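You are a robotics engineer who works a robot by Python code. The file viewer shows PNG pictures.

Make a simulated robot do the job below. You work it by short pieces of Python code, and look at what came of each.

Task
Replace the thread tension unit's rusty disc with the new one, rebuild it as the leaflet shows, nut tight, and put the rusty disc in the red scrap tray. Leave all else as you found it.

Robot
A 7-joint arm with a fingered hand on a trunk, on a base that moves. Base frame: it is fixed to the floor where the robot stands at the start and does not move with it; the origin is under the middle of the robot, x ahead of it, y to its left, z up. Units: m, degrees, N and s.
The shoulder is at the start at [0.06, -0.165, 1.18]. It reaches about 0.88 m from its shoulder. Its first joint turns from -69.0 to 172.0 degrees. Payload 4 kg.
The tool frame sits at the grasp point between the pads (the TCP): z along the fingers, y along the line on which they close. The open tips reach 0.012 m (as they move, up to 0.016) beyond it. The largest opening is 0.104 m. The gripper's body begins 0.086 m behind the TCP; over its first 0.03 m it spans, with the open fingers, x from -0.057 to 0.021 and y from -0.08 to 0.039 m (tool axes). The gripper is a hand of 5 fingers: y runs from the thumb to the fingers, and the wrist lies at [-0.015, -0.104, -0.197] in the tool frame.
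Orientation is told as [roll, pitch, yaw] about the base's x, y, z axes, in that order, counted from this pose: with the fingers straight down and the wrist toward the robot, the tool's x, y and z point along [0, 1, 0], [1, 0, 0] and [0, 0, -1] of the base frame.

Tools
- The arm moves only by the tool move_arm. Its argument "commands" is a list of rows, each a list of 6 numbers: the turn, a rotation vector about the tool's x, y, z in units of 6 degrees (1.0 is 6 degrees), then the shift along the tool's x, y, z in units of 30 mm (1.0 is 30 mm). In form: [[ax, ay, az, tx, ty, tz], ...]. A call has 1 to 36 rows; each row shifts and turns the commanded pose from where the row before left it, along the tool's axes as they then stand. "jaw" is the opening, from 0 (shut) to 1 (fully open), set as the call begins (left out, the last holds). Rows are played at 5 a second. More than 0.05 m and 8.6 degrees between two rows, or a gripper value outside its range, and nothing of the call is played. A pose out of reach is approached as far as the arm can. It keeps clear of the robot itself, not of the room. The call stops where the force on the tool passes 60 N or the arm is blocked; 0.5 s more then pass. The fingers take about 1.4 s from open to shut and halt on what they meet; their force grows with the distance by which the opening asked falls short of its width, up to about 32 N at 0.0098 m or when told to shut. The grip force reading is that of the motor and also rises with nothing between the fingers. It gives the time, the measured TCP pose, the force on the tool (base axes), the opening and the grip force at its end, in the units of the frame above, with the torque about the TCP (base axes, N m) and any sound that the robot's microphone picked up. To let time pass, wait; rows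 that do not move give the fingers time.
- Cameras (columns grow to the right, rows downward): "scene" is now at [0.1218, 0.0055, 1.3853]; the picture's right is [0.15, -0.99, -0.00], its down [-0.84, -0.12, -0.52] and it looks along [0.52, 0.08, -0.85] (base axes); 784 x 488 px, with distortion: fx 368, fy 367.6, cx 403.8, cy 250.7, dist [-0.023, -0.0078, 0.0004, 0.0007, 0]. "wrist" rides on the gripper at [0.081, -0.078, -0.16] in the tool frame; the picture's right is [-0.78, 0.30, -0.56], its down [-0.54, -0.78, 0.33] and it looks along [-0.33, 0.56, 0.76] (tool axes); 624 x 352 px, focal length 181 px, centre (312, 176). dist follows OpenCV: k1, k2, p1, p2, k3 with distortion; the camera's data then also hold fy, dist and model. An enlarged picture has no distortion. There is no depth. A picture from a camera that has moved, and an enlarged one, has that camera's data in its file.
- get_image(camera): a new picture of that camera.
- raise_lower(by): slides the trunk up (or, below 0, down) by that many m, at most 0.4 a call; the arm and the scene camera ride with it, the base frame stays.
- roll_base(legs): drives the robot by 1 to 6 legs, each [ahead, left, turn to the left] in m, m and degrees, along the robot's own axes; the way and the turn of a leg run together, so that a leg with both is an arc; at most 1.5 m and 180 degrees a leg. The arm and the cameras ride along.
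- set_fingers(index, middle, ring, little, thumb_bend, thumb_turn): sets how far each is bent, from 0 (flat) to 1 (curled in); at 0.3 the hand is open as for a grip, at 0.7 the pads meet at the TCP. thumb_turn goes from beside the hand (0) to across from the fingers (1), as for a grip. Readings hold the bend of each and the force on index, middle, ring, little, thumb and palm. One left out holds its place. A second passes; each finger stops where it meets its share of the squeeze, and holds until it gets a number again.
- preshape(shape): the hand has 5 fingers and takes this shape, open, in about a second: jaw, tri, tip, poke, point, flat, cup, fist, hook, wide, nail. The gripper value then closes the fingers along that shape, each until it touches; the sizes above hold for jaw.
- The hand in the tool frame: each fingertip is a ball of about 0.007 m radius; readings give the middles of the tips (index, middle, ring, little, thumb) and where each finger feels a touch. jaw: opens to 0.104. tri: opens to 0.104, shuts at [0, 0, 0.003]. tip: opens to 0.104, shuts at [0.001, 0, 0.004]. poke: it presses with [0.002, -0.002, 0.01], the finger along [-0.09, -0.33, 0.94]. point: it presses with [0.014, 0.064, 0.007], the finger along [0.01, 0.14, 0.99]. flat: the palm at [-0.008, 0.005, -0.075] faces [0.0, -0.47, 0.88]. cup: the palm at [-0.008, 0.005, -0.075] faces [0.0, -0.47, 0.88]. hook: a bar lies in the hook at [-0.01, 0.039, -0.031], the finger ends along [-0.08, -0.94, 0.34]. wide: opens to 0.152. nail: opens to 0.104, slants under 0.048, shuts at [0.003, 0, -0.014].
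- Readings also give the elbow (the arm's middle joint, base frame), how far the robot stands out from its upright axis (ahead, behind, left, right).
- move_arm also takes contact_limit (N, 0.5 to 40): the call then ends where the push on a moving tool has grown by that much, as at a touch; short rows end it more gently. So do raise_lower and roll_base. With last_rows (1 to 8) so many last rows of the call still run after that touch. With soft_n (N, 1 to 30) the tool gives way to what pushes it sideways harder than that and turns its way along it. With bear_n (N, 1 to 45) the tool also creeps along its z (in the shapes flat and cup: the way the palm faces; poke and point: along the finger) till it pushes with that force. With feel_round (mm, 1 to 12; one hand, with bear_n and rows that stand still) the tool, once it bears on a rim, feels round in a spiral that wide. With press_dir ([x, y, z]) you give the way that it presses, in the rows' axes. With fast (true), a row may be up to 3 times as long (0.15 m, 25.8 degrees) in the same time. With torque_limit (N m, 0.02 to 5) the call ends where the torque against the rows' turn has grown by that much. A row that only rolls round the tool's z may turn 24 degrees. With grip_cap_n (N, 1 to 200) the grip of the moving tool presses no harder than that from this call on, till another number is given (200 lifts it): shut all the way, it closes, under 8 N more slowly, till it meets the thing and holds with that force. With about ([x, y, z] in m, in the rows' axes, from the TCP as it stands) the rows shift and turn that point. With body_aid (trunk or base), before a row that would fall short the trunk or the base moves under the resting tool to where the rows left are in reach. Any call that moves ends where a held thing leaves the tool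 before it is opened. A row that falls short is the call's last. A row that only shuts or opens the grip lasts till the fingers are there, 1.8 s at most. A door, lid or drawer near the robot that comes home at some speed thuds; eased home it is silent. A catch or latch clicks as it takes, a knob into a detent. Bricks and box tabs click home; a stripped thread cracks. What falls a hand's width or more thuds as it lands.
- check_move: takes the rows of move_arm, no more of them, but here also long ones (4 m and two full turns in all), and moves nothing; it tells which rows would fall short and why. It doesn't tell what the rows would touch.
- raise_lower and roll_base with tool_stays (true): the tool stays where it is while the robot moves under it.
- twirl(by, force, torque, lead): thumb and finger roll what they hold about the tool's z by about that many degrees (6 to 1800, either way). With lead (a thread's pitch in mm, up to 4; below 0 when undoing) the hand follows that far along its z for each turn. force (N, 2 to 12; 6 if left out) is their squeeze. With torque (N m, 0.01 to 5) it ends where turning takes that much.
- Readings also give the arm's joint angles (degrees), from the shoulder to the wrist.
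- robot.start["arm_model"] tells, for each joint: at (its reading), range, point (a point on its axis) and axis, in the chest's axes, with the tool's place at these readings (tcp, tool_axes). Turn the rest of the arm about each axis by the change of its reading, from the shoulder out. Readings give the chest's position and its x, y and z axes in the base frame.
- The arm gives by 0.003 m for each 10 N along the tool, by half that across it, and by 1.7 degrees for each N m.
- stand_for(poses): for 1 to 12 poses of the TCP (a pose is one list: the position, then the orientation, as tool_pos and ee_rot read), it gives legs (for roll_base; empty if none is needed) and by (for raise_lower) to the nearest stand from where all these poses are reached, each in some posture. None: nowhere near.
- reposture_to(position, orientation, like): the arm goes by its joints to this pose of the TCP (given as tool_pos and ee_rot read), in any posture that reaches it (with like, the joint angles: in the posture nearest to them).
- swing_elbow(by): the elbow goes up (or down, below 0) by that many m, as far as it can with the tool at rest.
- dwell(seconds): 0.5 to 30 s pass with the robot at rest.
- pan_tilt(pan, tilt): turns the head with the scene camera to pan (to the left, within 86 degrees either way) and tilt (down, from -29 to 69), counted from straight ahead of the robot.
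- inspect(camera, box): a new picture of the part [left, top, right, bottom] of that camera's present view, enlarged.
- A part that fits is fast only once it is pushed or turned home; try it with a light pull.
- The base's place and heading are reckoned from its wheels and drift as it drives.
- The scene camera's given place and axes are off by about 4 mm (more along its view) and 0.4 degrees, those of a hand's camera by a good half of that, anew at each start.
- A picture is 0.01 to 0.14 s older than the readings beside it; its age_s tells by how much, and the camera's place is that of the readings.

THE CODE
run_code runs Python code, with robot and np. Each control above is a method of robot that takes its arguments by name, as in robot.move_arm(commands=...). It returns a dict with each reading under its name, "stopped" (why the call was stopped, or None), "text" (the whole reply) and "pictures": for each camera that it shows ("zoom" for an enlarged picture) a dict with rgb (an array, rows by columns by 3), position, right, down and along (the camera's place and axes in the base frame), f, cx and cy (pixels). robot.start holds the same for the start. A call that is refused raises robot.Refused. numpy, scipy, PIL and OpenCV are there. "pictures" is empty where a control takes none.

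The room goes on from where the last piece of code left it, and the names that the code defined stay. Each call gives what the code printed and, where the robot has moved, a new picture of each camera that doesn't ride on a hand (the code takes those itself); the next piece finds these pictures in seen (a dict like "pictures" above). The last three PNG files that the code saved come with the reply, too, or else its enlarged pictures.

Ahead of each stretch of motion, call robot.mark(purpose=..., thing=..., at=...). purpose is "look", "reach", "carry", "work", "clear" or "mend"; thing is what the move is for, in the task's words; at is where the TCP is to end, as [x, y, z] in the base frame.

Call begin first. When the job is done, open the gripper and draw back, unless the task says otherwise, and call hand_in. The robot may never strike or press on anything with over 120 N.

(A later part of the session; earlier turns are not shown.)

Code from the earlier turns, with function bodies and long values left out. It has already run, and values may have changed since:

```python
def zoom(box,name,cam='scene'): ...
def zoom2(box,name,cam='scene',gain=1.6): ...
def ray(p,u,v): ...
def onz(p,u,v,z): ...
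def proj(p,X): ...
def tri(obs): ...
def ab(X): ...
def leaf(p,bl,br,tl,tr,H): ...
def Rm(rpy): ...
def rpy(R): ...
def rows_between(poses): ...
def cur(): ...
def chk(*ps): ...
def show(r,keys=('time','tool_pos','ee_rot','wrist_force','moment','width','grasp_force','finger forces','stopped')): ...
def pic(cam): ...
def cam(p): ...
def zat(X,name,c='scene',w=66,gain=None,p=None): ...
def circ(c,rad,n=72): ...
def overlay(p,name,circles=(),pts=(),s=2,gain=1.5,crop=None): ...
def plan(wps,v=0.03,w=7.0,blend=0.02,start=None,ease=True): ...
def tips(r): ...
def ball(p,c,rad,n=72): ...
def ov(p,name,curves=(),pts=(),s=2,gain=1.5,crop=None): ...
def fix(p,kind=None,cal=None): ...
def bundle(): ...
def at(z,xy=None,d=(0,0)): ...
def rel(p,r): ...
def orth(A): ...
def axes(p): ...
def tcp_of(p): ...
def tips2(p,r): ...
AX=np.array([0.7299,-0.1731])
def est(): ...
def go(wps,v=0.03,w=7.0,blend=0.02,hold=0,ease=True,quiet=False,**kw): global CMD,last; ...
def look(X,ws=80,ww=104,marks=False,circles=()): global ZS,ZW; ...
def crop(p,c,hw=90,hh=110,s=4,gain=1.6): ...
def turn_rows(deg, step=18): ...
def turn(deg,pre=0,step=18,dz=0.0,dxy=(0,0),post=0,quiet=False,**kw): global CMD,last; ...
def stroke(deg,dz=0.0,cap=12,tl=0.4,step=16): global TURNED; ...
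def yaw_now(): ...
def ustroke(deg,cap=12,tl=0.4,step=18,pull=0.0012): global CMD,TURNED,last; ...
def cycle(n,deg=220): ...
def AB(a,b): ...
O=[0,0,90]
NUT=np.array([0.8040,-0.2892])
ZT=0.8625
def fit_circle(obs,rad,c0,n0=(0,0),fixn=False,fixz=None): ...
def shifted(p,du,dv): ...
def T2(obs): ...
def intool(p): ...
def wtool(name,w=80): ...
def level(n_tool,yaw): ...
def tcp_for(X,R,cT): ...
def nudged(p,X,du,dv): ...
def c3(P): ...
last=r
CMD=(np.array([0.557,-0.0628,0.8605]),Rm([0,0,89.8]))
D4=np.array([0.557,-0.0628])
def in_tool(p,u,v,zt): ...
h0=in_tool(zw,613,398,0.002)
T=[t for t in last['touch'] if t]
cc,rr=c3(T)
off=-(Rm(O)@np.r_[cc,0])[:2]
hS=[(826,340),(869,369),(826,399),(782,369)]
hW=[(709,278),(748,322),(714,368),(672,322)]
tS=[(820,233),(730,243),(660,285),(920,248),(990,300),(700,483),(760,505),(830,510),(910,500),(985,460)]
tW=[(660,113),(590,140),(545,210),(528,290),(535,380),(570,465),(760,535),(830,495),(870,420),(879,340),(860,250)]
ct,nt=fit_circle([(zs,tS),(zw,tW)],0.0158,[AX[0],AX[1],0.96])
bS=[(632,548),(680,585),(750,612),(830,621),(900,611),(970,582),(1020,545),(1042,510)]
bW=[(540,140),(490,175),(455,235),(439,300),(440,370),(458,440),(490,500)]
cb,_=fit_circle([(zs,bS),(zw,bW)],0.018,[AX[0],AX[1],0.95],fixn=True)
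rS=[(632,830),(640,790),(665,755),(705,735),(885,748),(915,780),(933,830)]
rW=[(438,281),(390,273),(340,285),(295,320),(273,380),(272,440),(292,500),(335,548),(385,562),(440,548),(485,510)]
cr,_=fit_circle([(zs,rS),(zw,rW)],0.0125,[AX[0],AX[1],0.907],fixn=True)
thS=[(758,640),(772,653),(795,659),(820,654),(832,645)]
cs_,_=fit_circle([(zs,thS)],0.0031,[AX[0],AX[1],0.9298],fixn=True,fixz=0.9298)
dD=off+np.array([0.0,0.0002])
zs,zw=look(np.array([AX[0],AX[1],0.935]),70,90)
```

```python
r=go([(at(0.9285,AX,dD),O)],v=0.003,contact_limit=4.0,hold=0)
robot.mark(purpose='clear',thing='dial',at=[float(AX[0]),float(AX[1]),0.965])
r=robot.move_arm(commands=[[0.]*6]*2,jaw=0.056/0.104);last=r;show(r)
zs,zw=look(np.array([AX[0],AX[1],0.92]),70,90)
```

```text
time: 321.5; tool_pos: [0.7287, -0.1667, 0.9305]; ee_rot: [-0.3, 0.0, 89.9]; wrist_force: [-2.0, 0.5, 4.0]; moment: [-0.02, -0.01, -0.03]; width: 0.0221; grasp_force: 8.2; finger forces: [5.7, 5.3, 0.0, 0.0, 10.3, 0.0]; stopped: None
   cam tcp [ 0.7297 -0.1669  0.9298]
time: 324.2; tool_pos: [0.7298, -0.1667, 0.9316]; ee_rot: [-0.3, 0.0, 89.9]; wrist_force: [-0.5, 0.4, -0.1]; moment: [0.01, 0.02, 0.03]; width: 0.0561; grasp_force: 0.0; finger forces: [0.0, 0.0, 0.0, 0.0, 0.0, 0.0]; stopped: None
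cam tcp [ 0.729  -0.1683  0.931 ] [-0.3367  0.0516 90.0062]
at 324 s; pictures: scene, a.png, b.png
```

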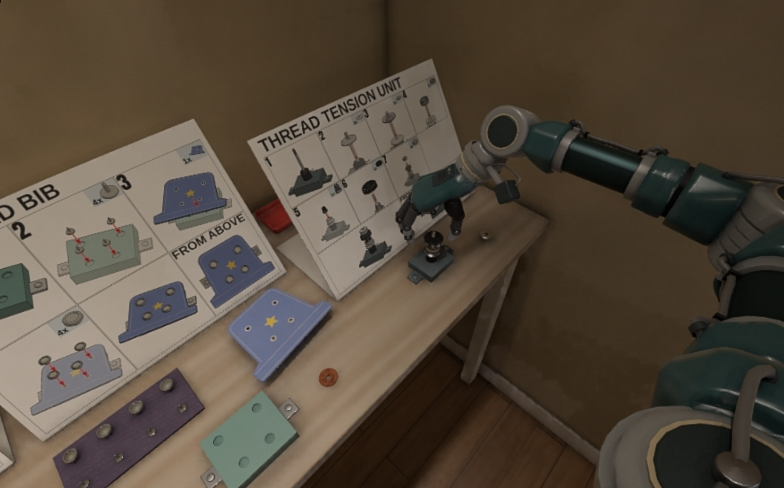

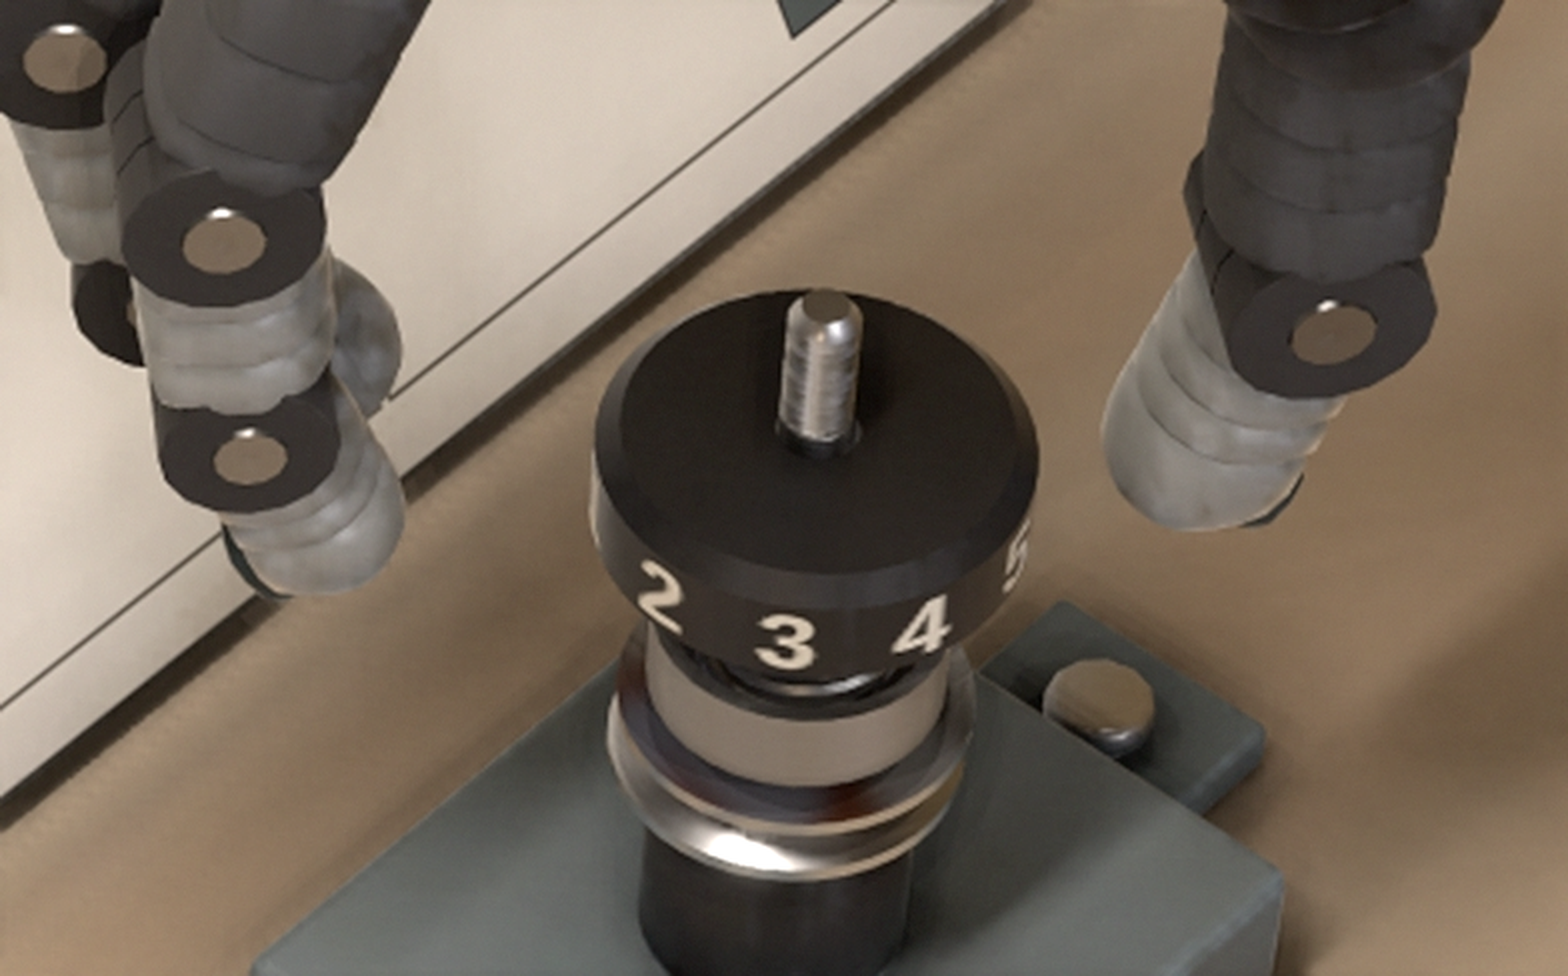

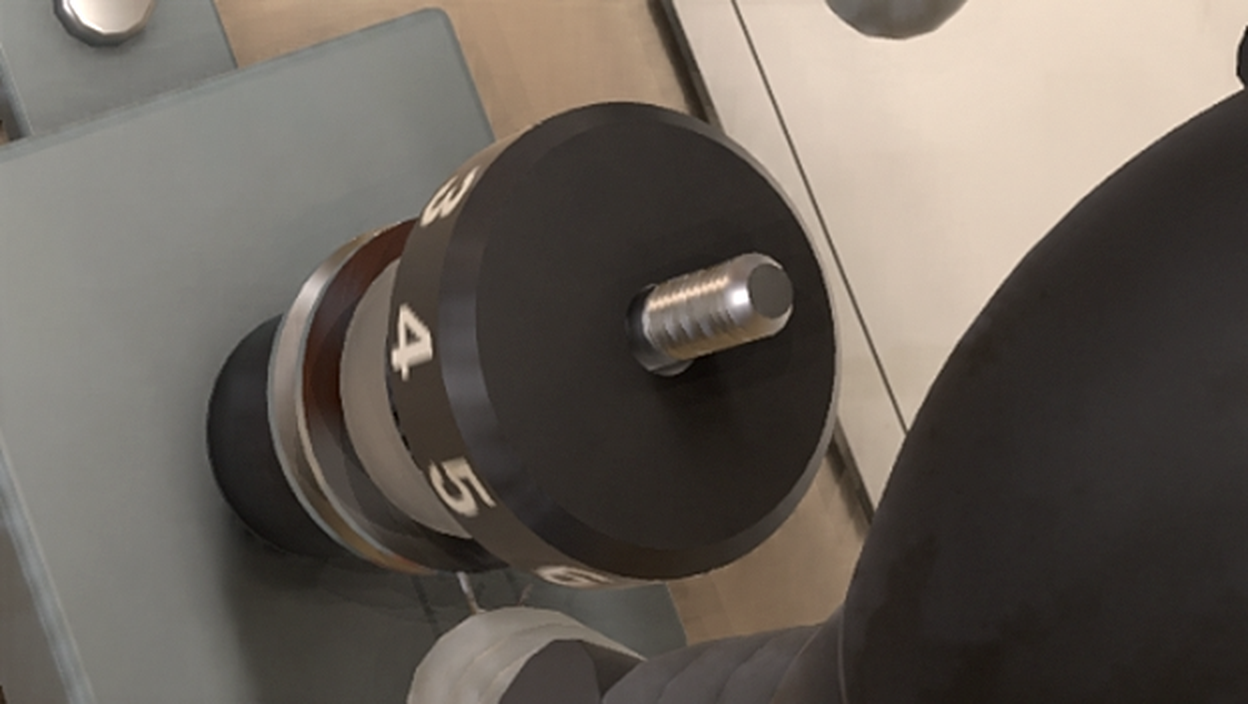

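```python
tipS=[(826,289),(849,305),(826,321),(803,305)];tipW=[(768,263),(793,290),(773,318),(748,291)]
ctip,_=fit_circle([(zs,tipS),(zw,tipW)],0.0019,[AX[0],AX[1],0.942],fixn=True)
tS=[(825,290),(700,316),(640,370),(622,430),(650,505),(720,555),(820,574),(920,557),(990,510),(1018,440),(990,365),(920,310)]
tW=[(630,119),(560,140),(500,200),(476,290),(485,390),(530,480),(600,537),(670,549),(750,520),(810,450),(833,360),(820,260),(770,180),(700,132)]
ct,nt=fit_circle([(zs,tS),(zw,tW)],0.0158,[AX[0],AX[1],0.927])
print('tip above dial top',ctip[2]-ct[2])
r=go([(at(0.960,AX,dD),O)],v=0.016,quiet=True,ease=False)
robot.mark(purpose='reach',thing='knurled nut',at=[float(NUT[0]),float(NUT[1]),float(ZT)])
r=go([(at(0.968,AX,(0.03,-0.045)),O),(at(0.935,NUT,(-0.006,0.01)),O),(at(0.895,NUT),O)],v=0.028,blend=0.03,jaw=0.042/0.104)
zs,zw=look(np.array([NUT[0],NUT[1],0.857]),60,80,circles=[(np.array([NUT[0],NUT[1],0.860]),0.0125)])
```

```text
centre [ 0.7295 -0.1733  0.9421] normal [ 0. -0.  1.] tilt 0.0 az -37.7 rms 0.4
centre [ 0.7292 -0.1737  0.9282] normal [-0.0158 -0.0121  0.9998] tilt 1.1 az -142.6 rms 1.38
tip above dial top 0.013863025324154732
time: 327.1; tool_pos: [0.8059, -0.288, 0.8929]; ee_rot: [-0.3, -0.1, 90.1]; wrist_force: [-0.4, -0.4, 0.0]; moment: [0.0, 0.0, 0.02]; width: 0.0419; grasp_force: 0.0; finger forces: [0.1, 0.0, 0.0, 0.0, 0.0, 0.1]; stopped: None
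   cam tcp [ 0.8044 -0.2883  0.8928]
cam tcp [ 0.8044 -0.2883  0.8928] [-0.2608 -0.2009 89.9263]
at 327 s; pictures: scene, a.png, b.png
```

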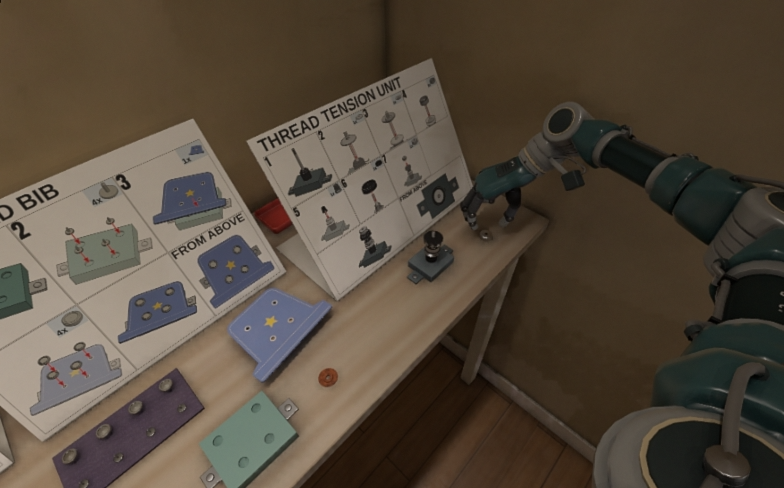

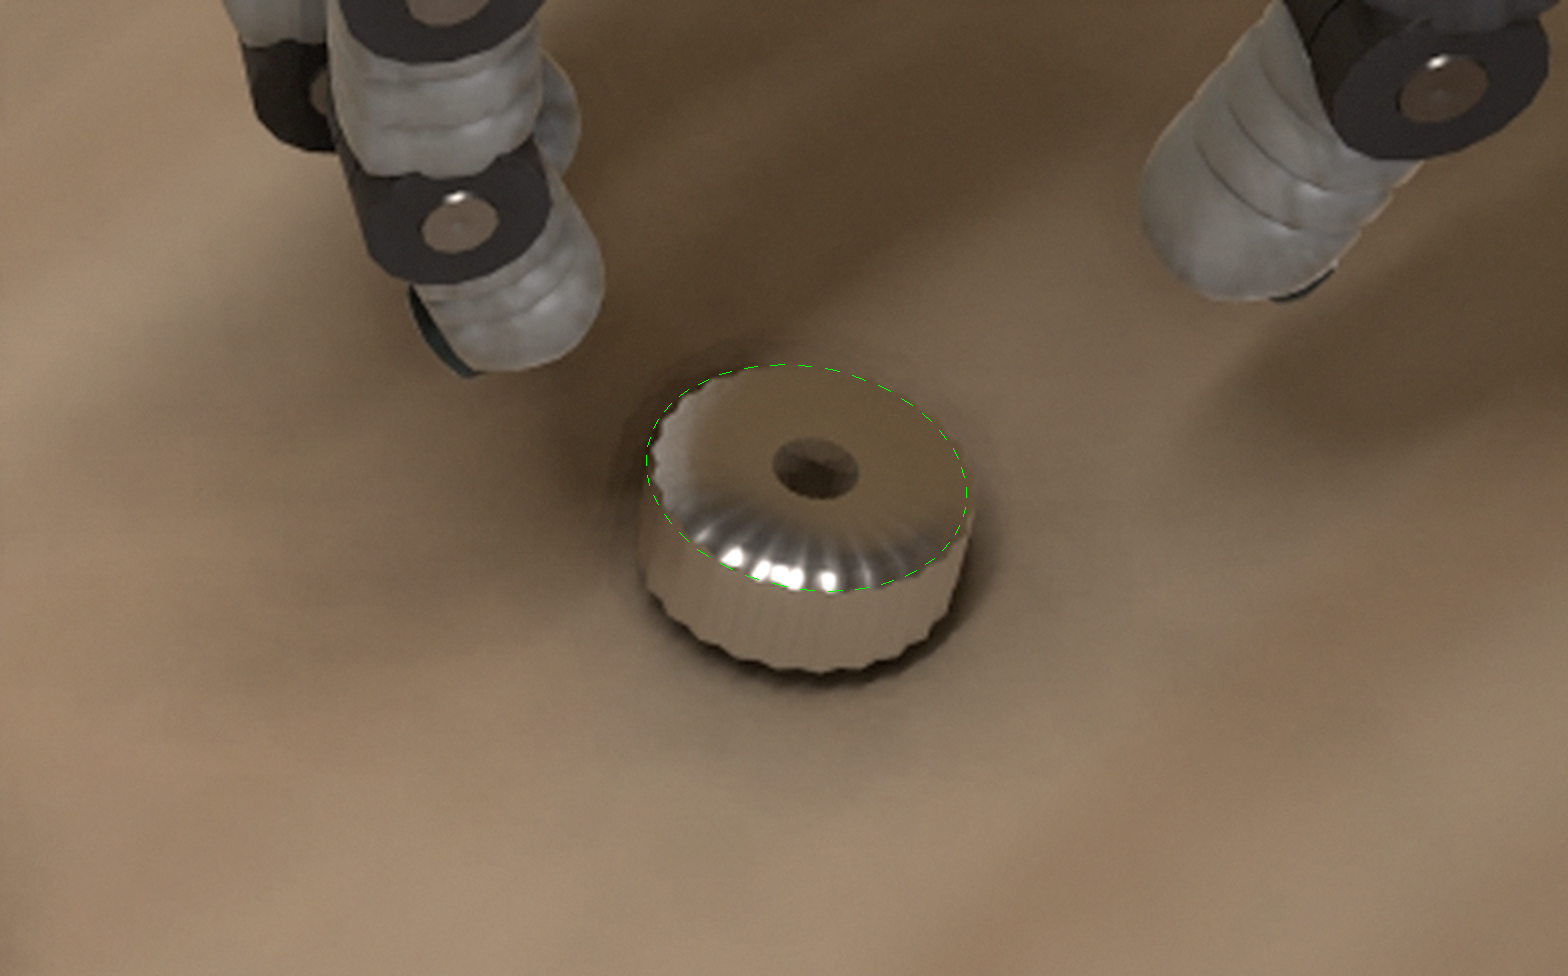

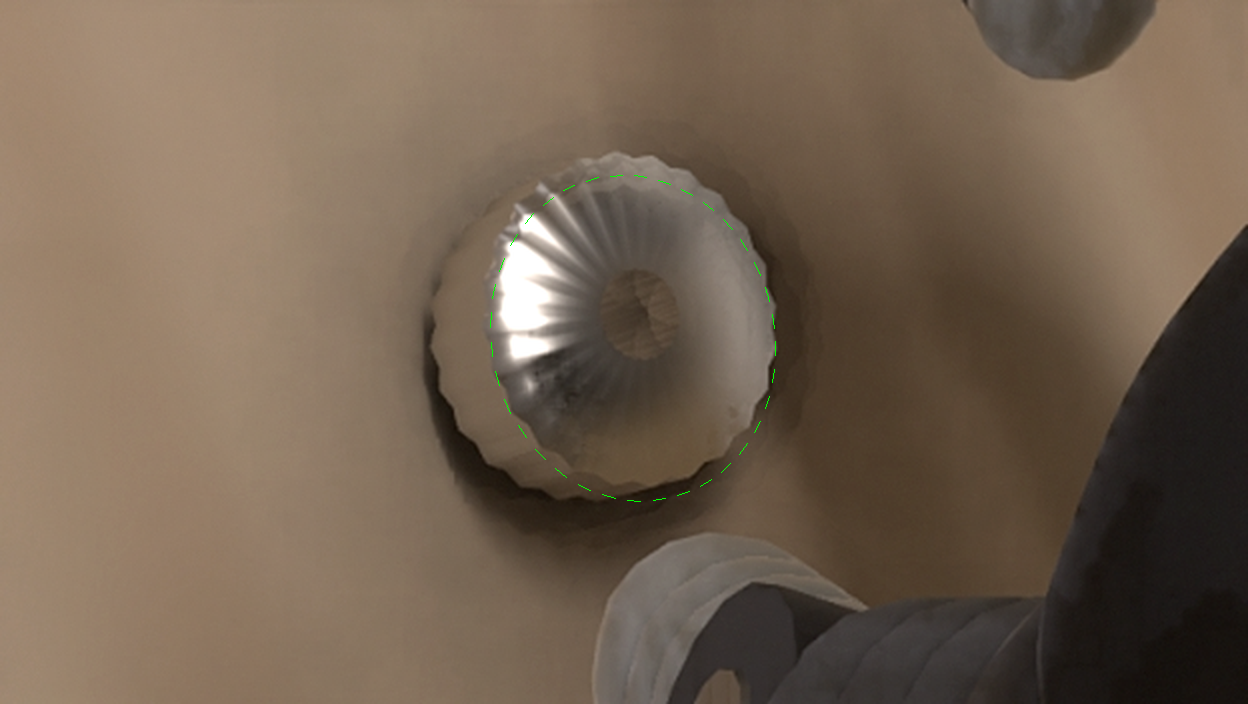

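```python
hS=[(813,437),(859,471),(818,499),(772,466)];hW=[(637,269),(680,312),(643,360),(601,316)]
cn,_=fit_circle([(zs,hS),(zw,hW)],0.0033,[NUT[0],NUT[1],0.861],fixn=True)
t0,_=tcp_of(zw['raw']);print(t0,CMD[0])
N2=cn[:2]+(CMD[0][:2]-t0[:2])*0.7
print(N2)
r=go([(at(0.868,N2),O)],v=0.012,quiet=True,ease=False)
r=go([(at(0.8625,N2),O)],v=0.0018,contact_limit=3.0,ease=False,hold=1)
print(r.get('touch'),r['fingertips'])
zs,zw=look(np.array([NUT[0],NUT[1],0.857]),60,80)
```

```text
centre [ 0.8022 -0.289   0.8631] normal [-0. -0.  1.] tilt 0.0 az -163.3 rms 0.97
[ 0.8044 -0.2883  0.8928] [ 0.804  -0.2892  0.895 ]
[ 0.8019 -0.2896]
time: 329.3; tool_pos: [0.8022, -0.2887, 0.8615]; ee_rot: [-0.3, -0.1, 90.0]; wrist_force: [0.5, 0.0, 0.6]; moment: [0.0, 0.0, 0.01]; width: 0.042; grasp_force: 0.0; finger forces: [0.1, 0.0, 0.1, 0.0, 0.4, 0.0]; stopped: None
   cam tcp [ 0.8023 -0.2888  0.8617]
[None, None, None, None, [0.0047, -0.0332, 0.0113]] [[0.009, 0.0279, 0.0033], [-0.008, 0.028, 0.0039], [-0.0246, -0.0065, -0.0552], [-0.0361, -0.0079, -0.0604], [0.0002, -0.0293, 0.0027]]
cam tcp [ 0.8023 -0.2888  0.8617] [-0.1765 -0.2012 89.8145]
at 329 s; pictures: scene, a.png, b.png
```

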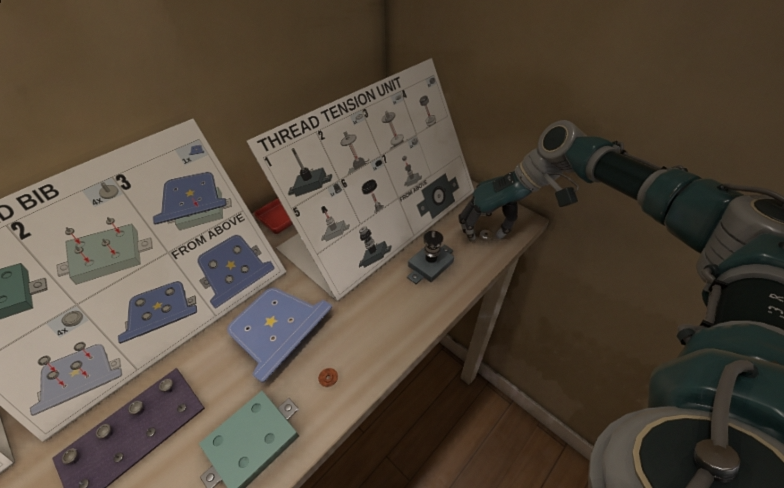

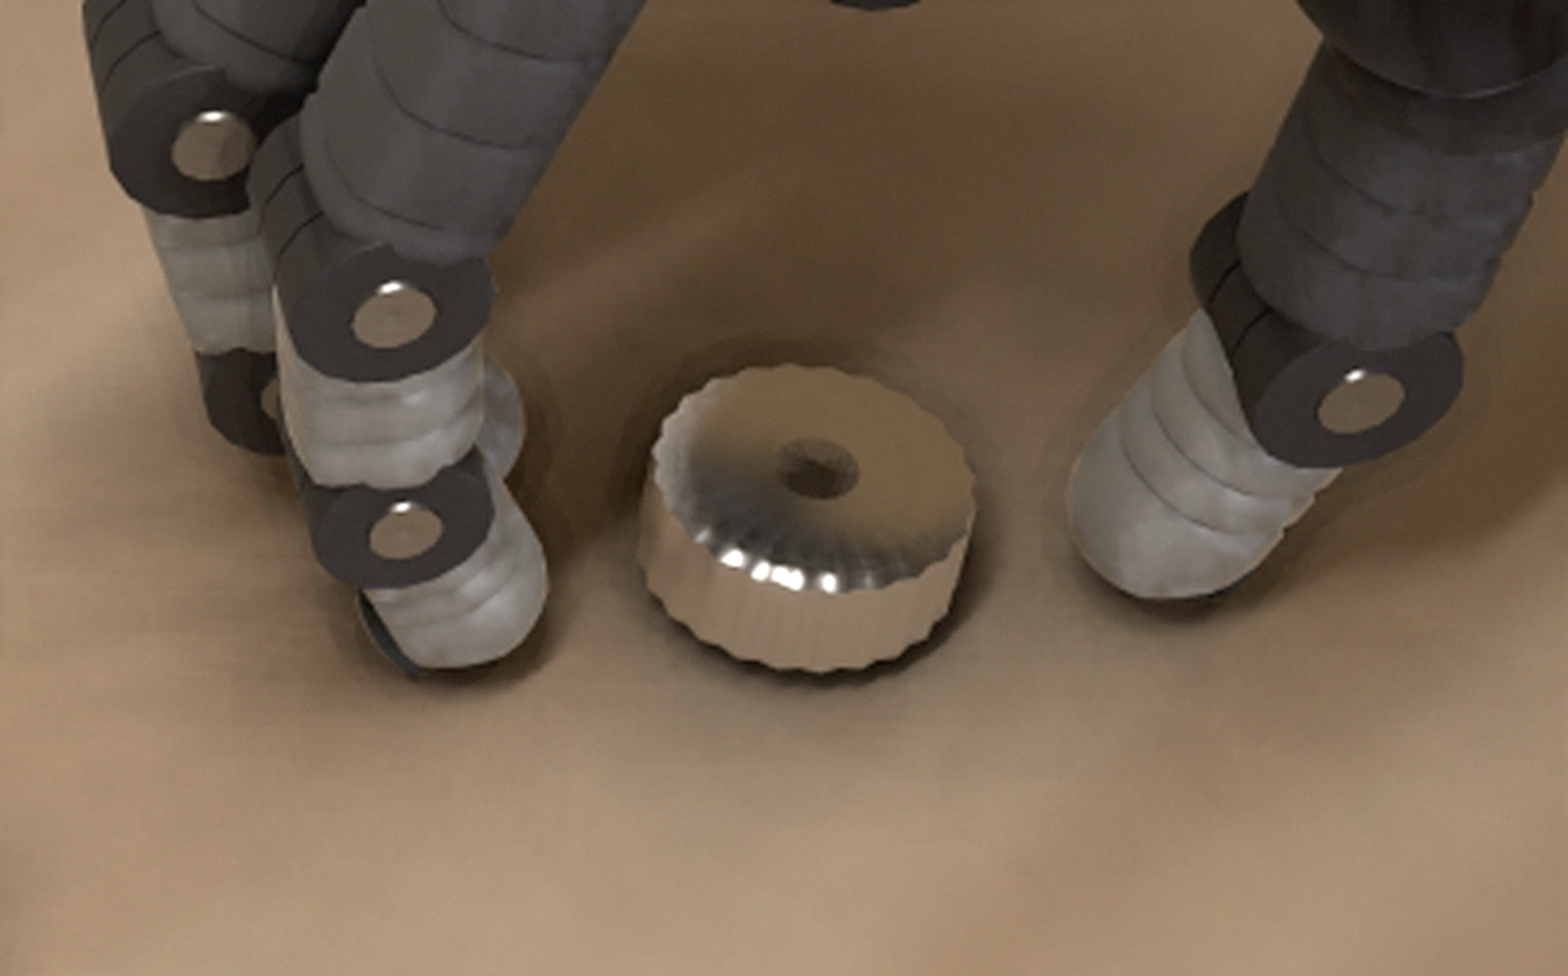

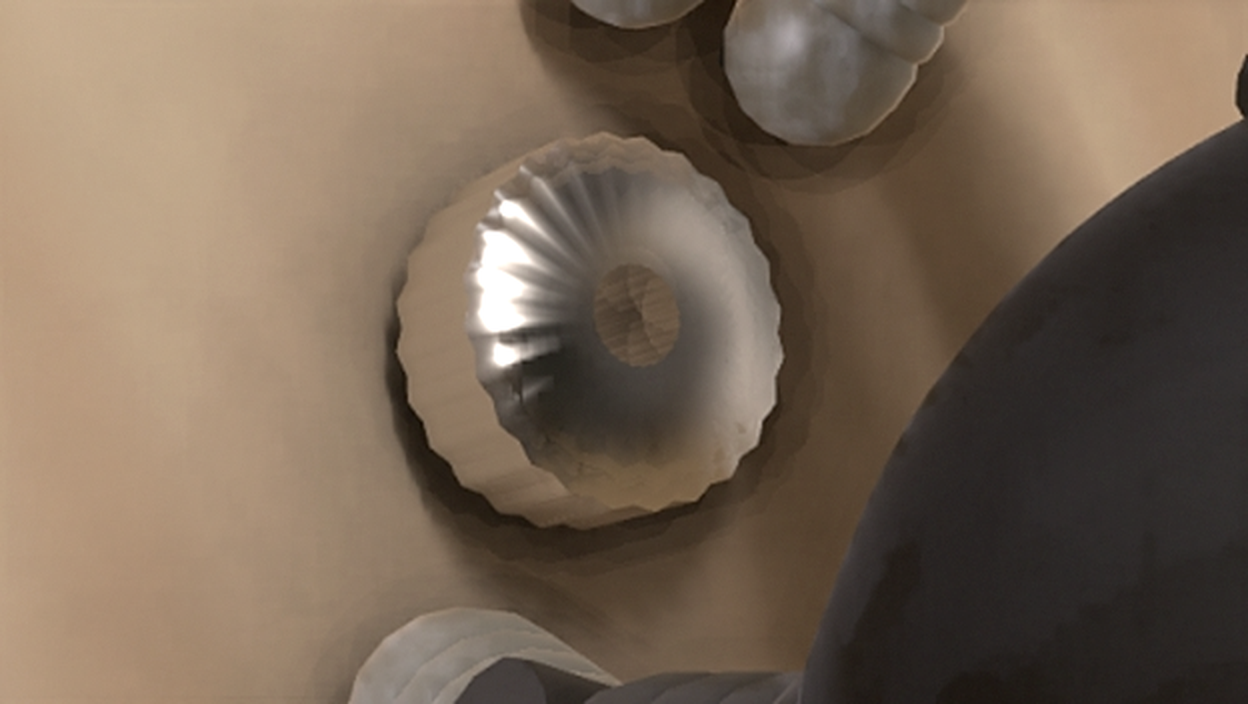

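```python
r=robot.move_arm(commands=[[0.]*6]*5,jaw=0,grip_cap_n=10);last=r;show(r);print(r.get('touch'),r['fingertips'])
ff=r['finger forces']
if ff[4]>5 and ff[0]>1.5 and ff[1]>1.5:
    robot.mark(purpose='carry',thing='knurled nut',at=[float(AX[0]),float(AX[1]),0.946])
    r=go([(at(0.875,N2),O)],v=0.005,quiet=True,ease=False);show(r);print(r.get('touch'),r['fingertips'])
zs,zw=look(np.array([NUT[0],NUT[1],0.867]),60,80)
```

```text
time: 331.5; tool_pos: [0.8022, -0.2884, 0.8617]; ee_rot: [-0.3, -0.1, 90.1]; wrist_force: [0.5, 0.7, -0.2]; moment: [-0.02, -0.06, 0.02]; width: 0.0168; grasp_force: 9.7; finger forces: [4.1, 4.4, 0.1, 0.0, 9.7, 0.0]; stopped: None
[[0.0065, 0.011, 0.0037], [-0.0071, 0.009, 0.004], None, None, [-0.0005, -0.013, 0.0045]] [[0.0087, 0.0138, 0.0037], [-0.008, 0.0139, 0.0044], [-0.0256, -0.0071, -0.0617], [-0.0358, -0.0077, -0.0682], [-0.0007, -0.0175, 0.0022]]
time: 332.6; tool_pos: [0.8024, -0.2887, 0.8732]; ee_rot: [-0.3, -0.1, 90.0]; wrist_force: [-0.1, 0.3, -0.3]; moment: [0.02, 0.01, 0.01]; width: 0.0168; grasp_force: 10.3; finger forces: [4.5, 4.2, 0.1, 0.0, 8.9, 0.0]; stopped: None
[[0.0064, 0.0099, 0.0036], [-0.0059, 0.0092, 0.0036], None, None, [0.0009, -0.013, 0.0033]] [[0.0087, 0.0138, 0.0037], [-0.008, 0.0139, 0.0044], [-0.0245, -0.0037, -0.0654], [-0.0375, -0.0054, -0.0698], [0.0012, -0.018, 0.0025]]
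cam tcp [ 0.8024 -0.2889  0.8739] [-0.3368 -0.2456 89.8509]
at 333 s; pictures: scene, a.png, b.png
```

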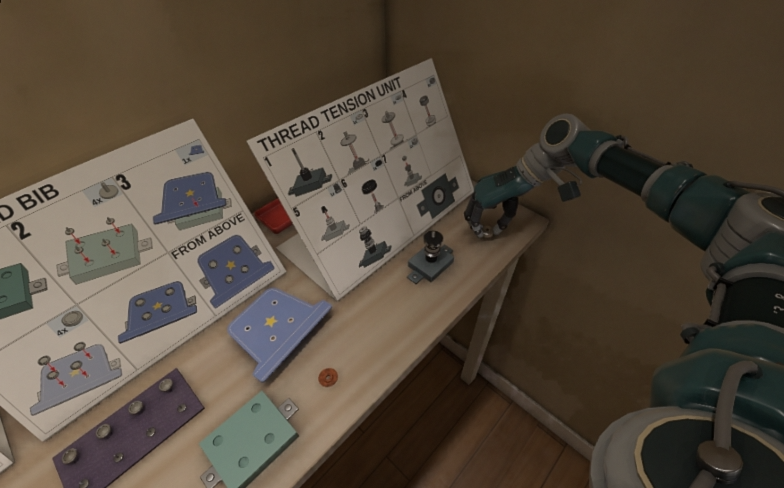

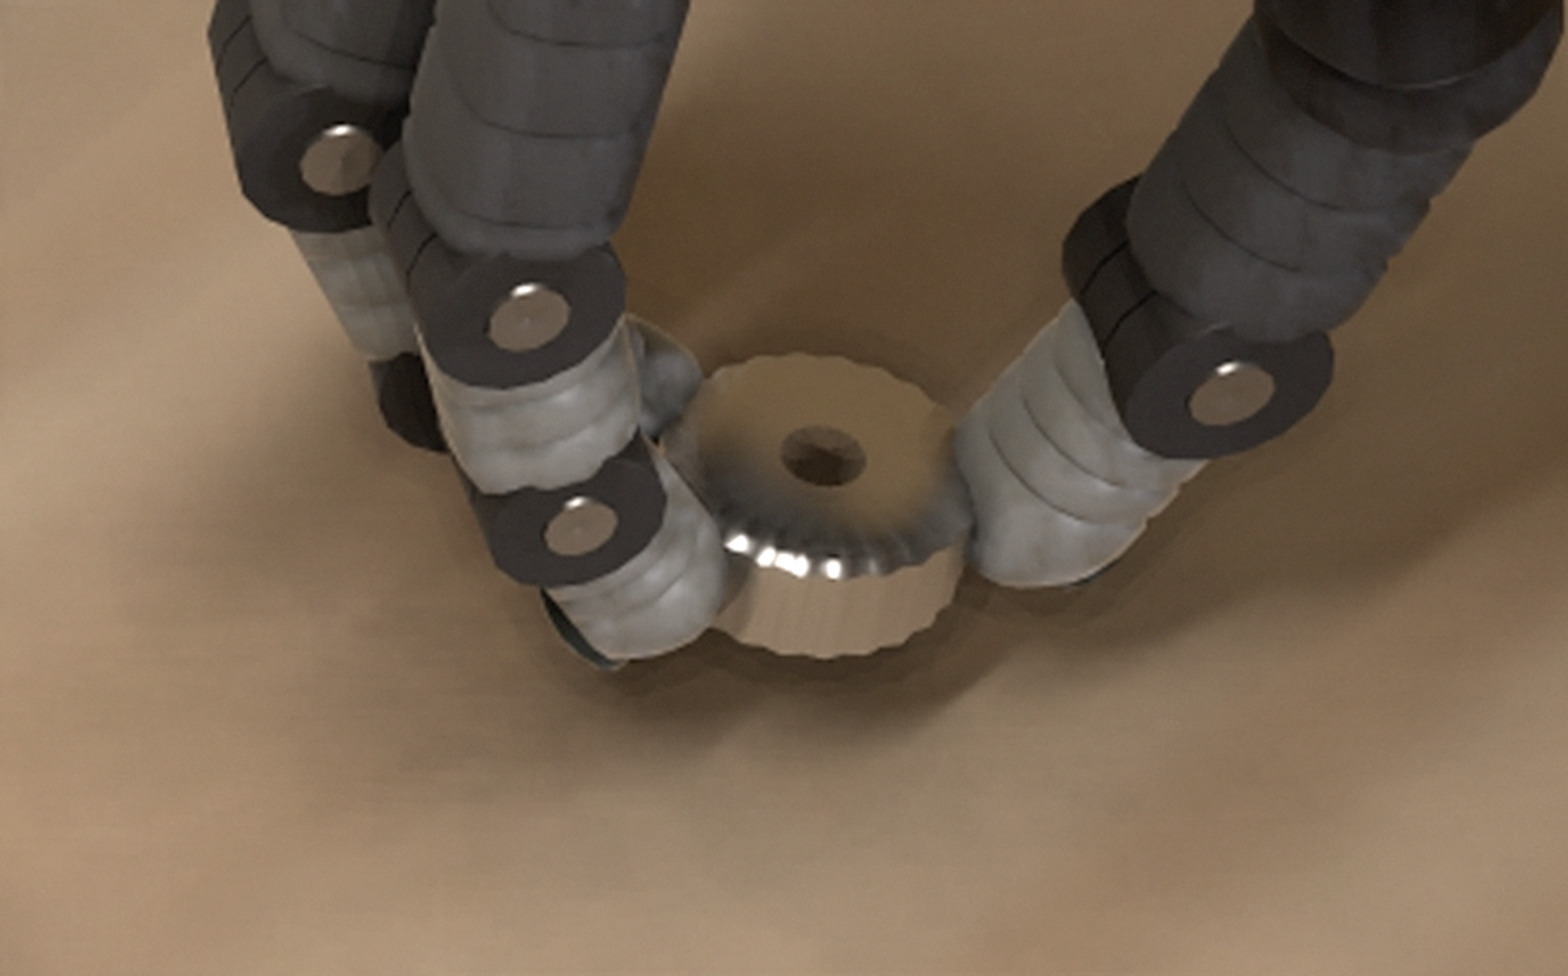

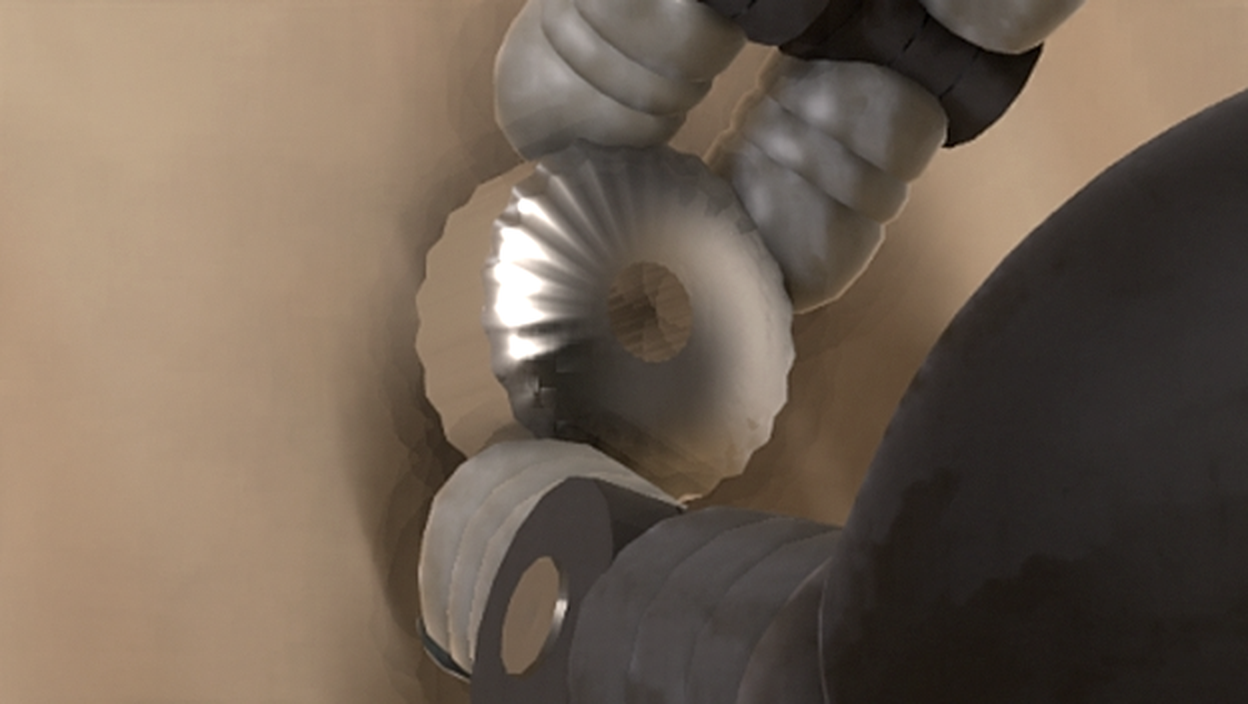

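```python
hn=in_tool(zw,651,312,0.002);print(hn)
offN=-(Rm(O)@np.r_[hn[:2],0])[:2];print(offN)
r=go([(at(0.94,N2,(-0.012,0.018)),O),(at(0.972,AX,(0.022,-0.035)),O),(at(0.9635,AX,offN),O)],v=0.024,blend=0.03,hold=1)
print(last.get('touch'),last['fingertips'])
zs,zw=look(np.array([AX[0],AX[1],0.946]),60,80)
```

```text
[-0.0013  0.0008  0.002 ]
[-0.0013 -0.0008]
time: 335.0; tool_pos: [0.7294, -0.1731, 0.9638]; ee_rot: [-0.3, 0.0, 90.0]; wrist_force: [-0.2, 0.6, 0.0]; moment: [0.0, 0.0, 0.01]; width: 0.0168; grasp_force: 11.2; finger forces: [4.4, 4.3, 0.1, 0.0, 8.9, 0.0]; stopped: None
   cam tcp [ 0.7295 -0.1738  0.9628]
[[0.0066, 0.0099, 0.0042], [-0.0056, 0.0087, 0.0036], None, None, [0.0006, -0.0126, 0.0039]] [[0.0087, 0.0138, 0.0037], [-0.008, 0.0139, 0.0044], [-0.0245, -0.0037, -0.0654], [-0.0375, -0.0054, -0.0698], [0.0012, -0.018, 0.0025]]
cam tcp [ 0.7295 -0.1738  0.9628] [-0.1815 -0.0639 89.8474]
at 335 s; pictures: scene, a.png, b.png
```

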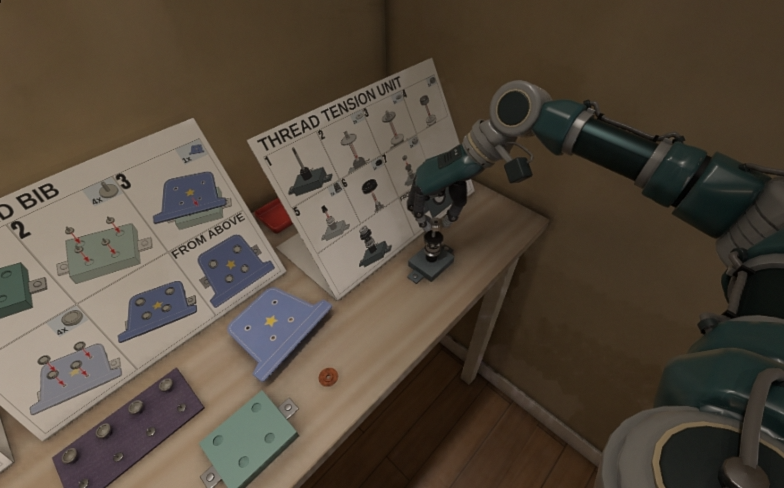

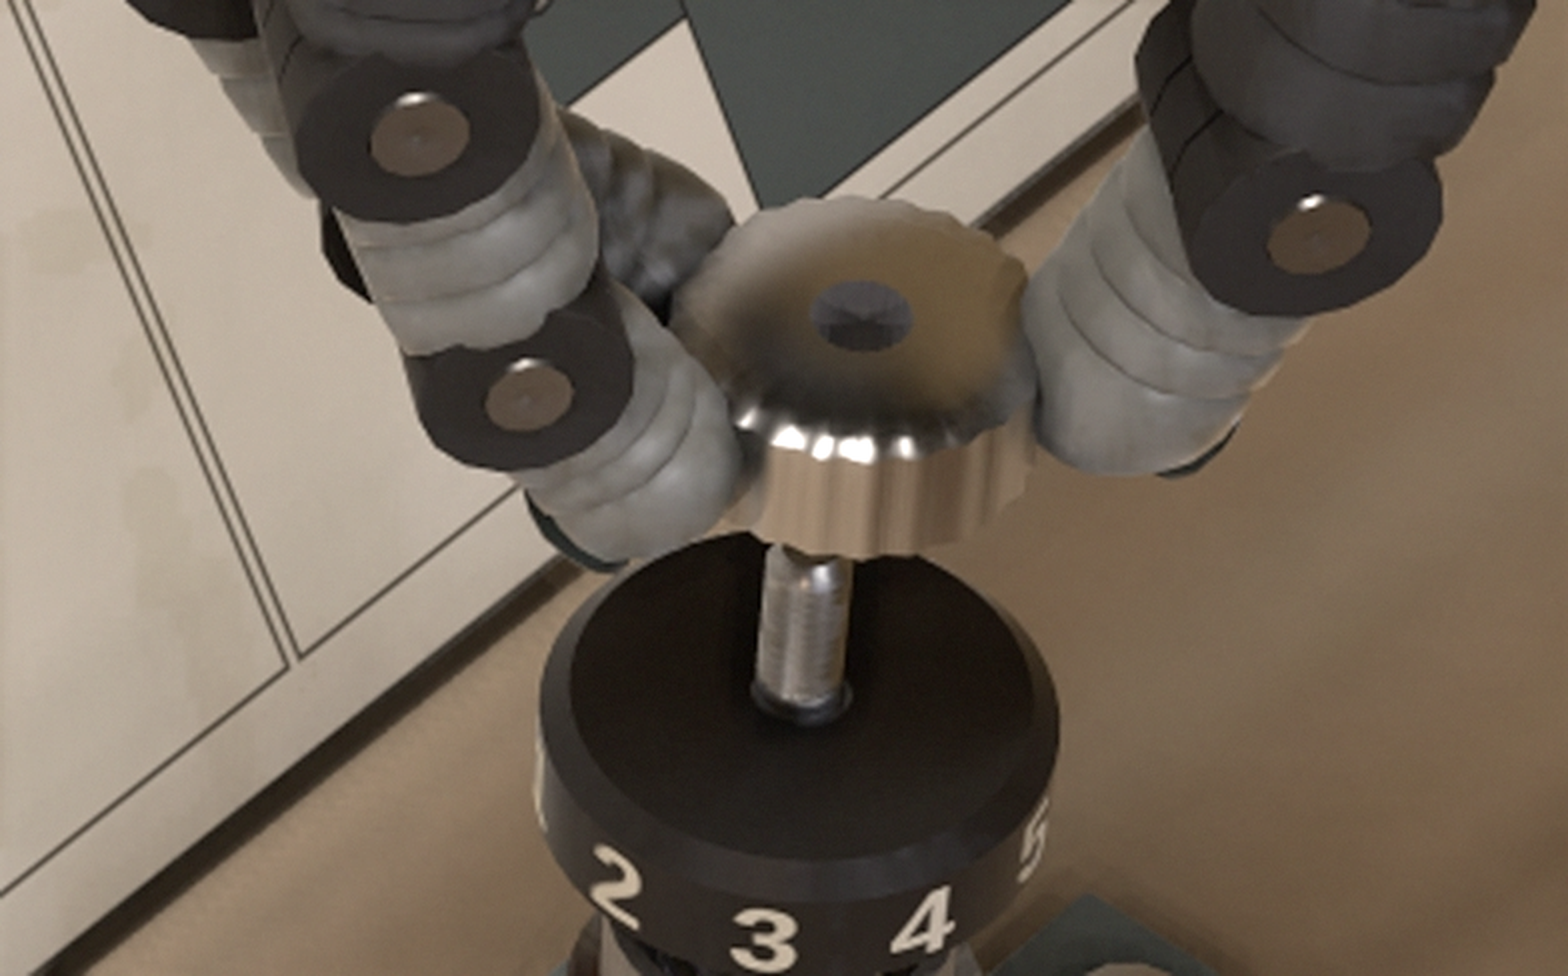

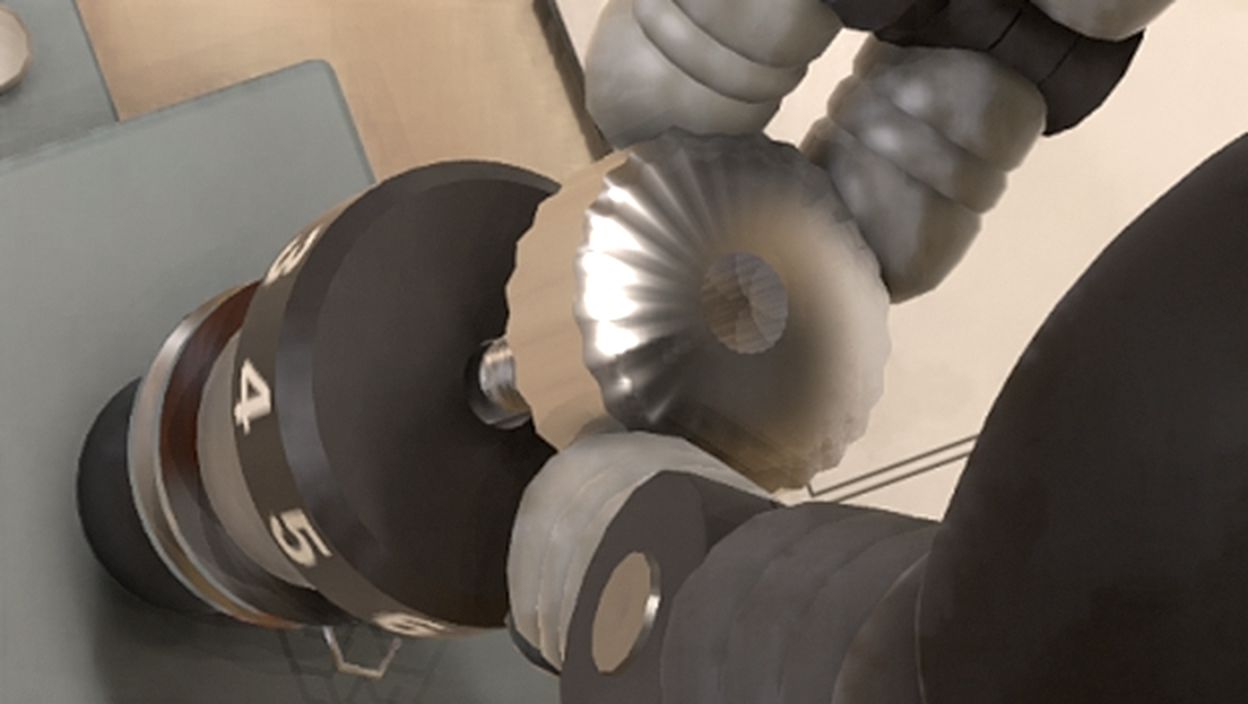

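```python
hS=[(860,280),(914,316),(862,352),(809,316)];hW=[(741,252),(788,300),(748,354),(702,304)]
ch,_=fit_circle([(zs,hS),(zw,hW)],0.0034,[AX[0],AX[1],0.961],fixn=True)
bS=[(720,522),(760,537),(810,553),(865,558),(915,553),(970,535),(1005,510),(1030,470)];bW=[(590,165),(545,195),(518,240),(507,290),(506,335),(516,385),(535,430)]
cb,_=fit_circle([(zs,bS),(zw,bW)],0.0123,[AX[0],AX[1],0.951],fixn=True)
tS=[(820,197),(880,197),(950,212),(1005,248),(690,270),(740,222),(790,452),(860,462),(940,448),(1000,422)];tW=[(672,127),(630,152),(590,205),(574,280),(584,355),(610,410),(800,488),(850,445),(885,375),(889,305)]
ct,nt=fit_circle([(zs,tS),(zw,tW)],0.0123,[AX[0],AX[1],0.961])
sS=[(756,685),(770,700),(800,708),(830,703),(846,688)];sW=[(490,348),(480,370),(483,392),(497,408),(520,412)]
cs_,_=fit_circle([(zs,sS),(zw,sW)],0.0031,[AX[0],AX[1],0.93],fixn=True)
dS=[(570,690),(600,610),(680,550),(950,578),(1010,645),(1033,720),(1000,790),(920,843),(820,860),(710,840),(610,775)]
dW=[(480,180),(410,195),(345,260),(313,360),(325,470),(375,560),(450,615)]
cdl,_=fit_circle([(zs,dS),(zw,dW)],0.0158,[AX[0],AX[1],0.928],fixn=True)
ov(zs,'a.png',[circ(ct,0.0123),circ(cb,0.0123),circ(cs_,0.0031),circ(np.r_[cs_[:2],0.9419],0.0019),circ(cdl,0.0158)],[])
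ov(zw,'b.png',[circ(ct,0.0123),circ(cb,0.0123),circ(cs_,0.0031),circ(np.r_[cs_[:2],0.9419],0.0019),circ(cdl,0.0158)],[],gain=1.1)
```

```text
centre [ 0.7287 -0.1751  0.9646] normal [-0. -0.  1.] tilt 0.0 az -139.1 rms 1.18
centre [ 0.7285 -0.1751  0.9543] normal [0. 0. 1.] tilt 0.0 az 0.9 rms 0.89
centre [ 0.7288 -0.175   0.9633] normal [-0.0332  0.0272  0.9991] tilt 2.5 az 140.6 rms 1.31
centre [ 0.7299 -0.1732  0.9295] normal [-0. -0.  1.] tilt 0.0 az -156.6 rms 1.75
centre [ 0.7301 -0.1739  0.9272] normal [ 0. -0.  1.] tilt 0.0 az -52.2 rms 2.2
at 335 s; pictures: a.png, b.png
```

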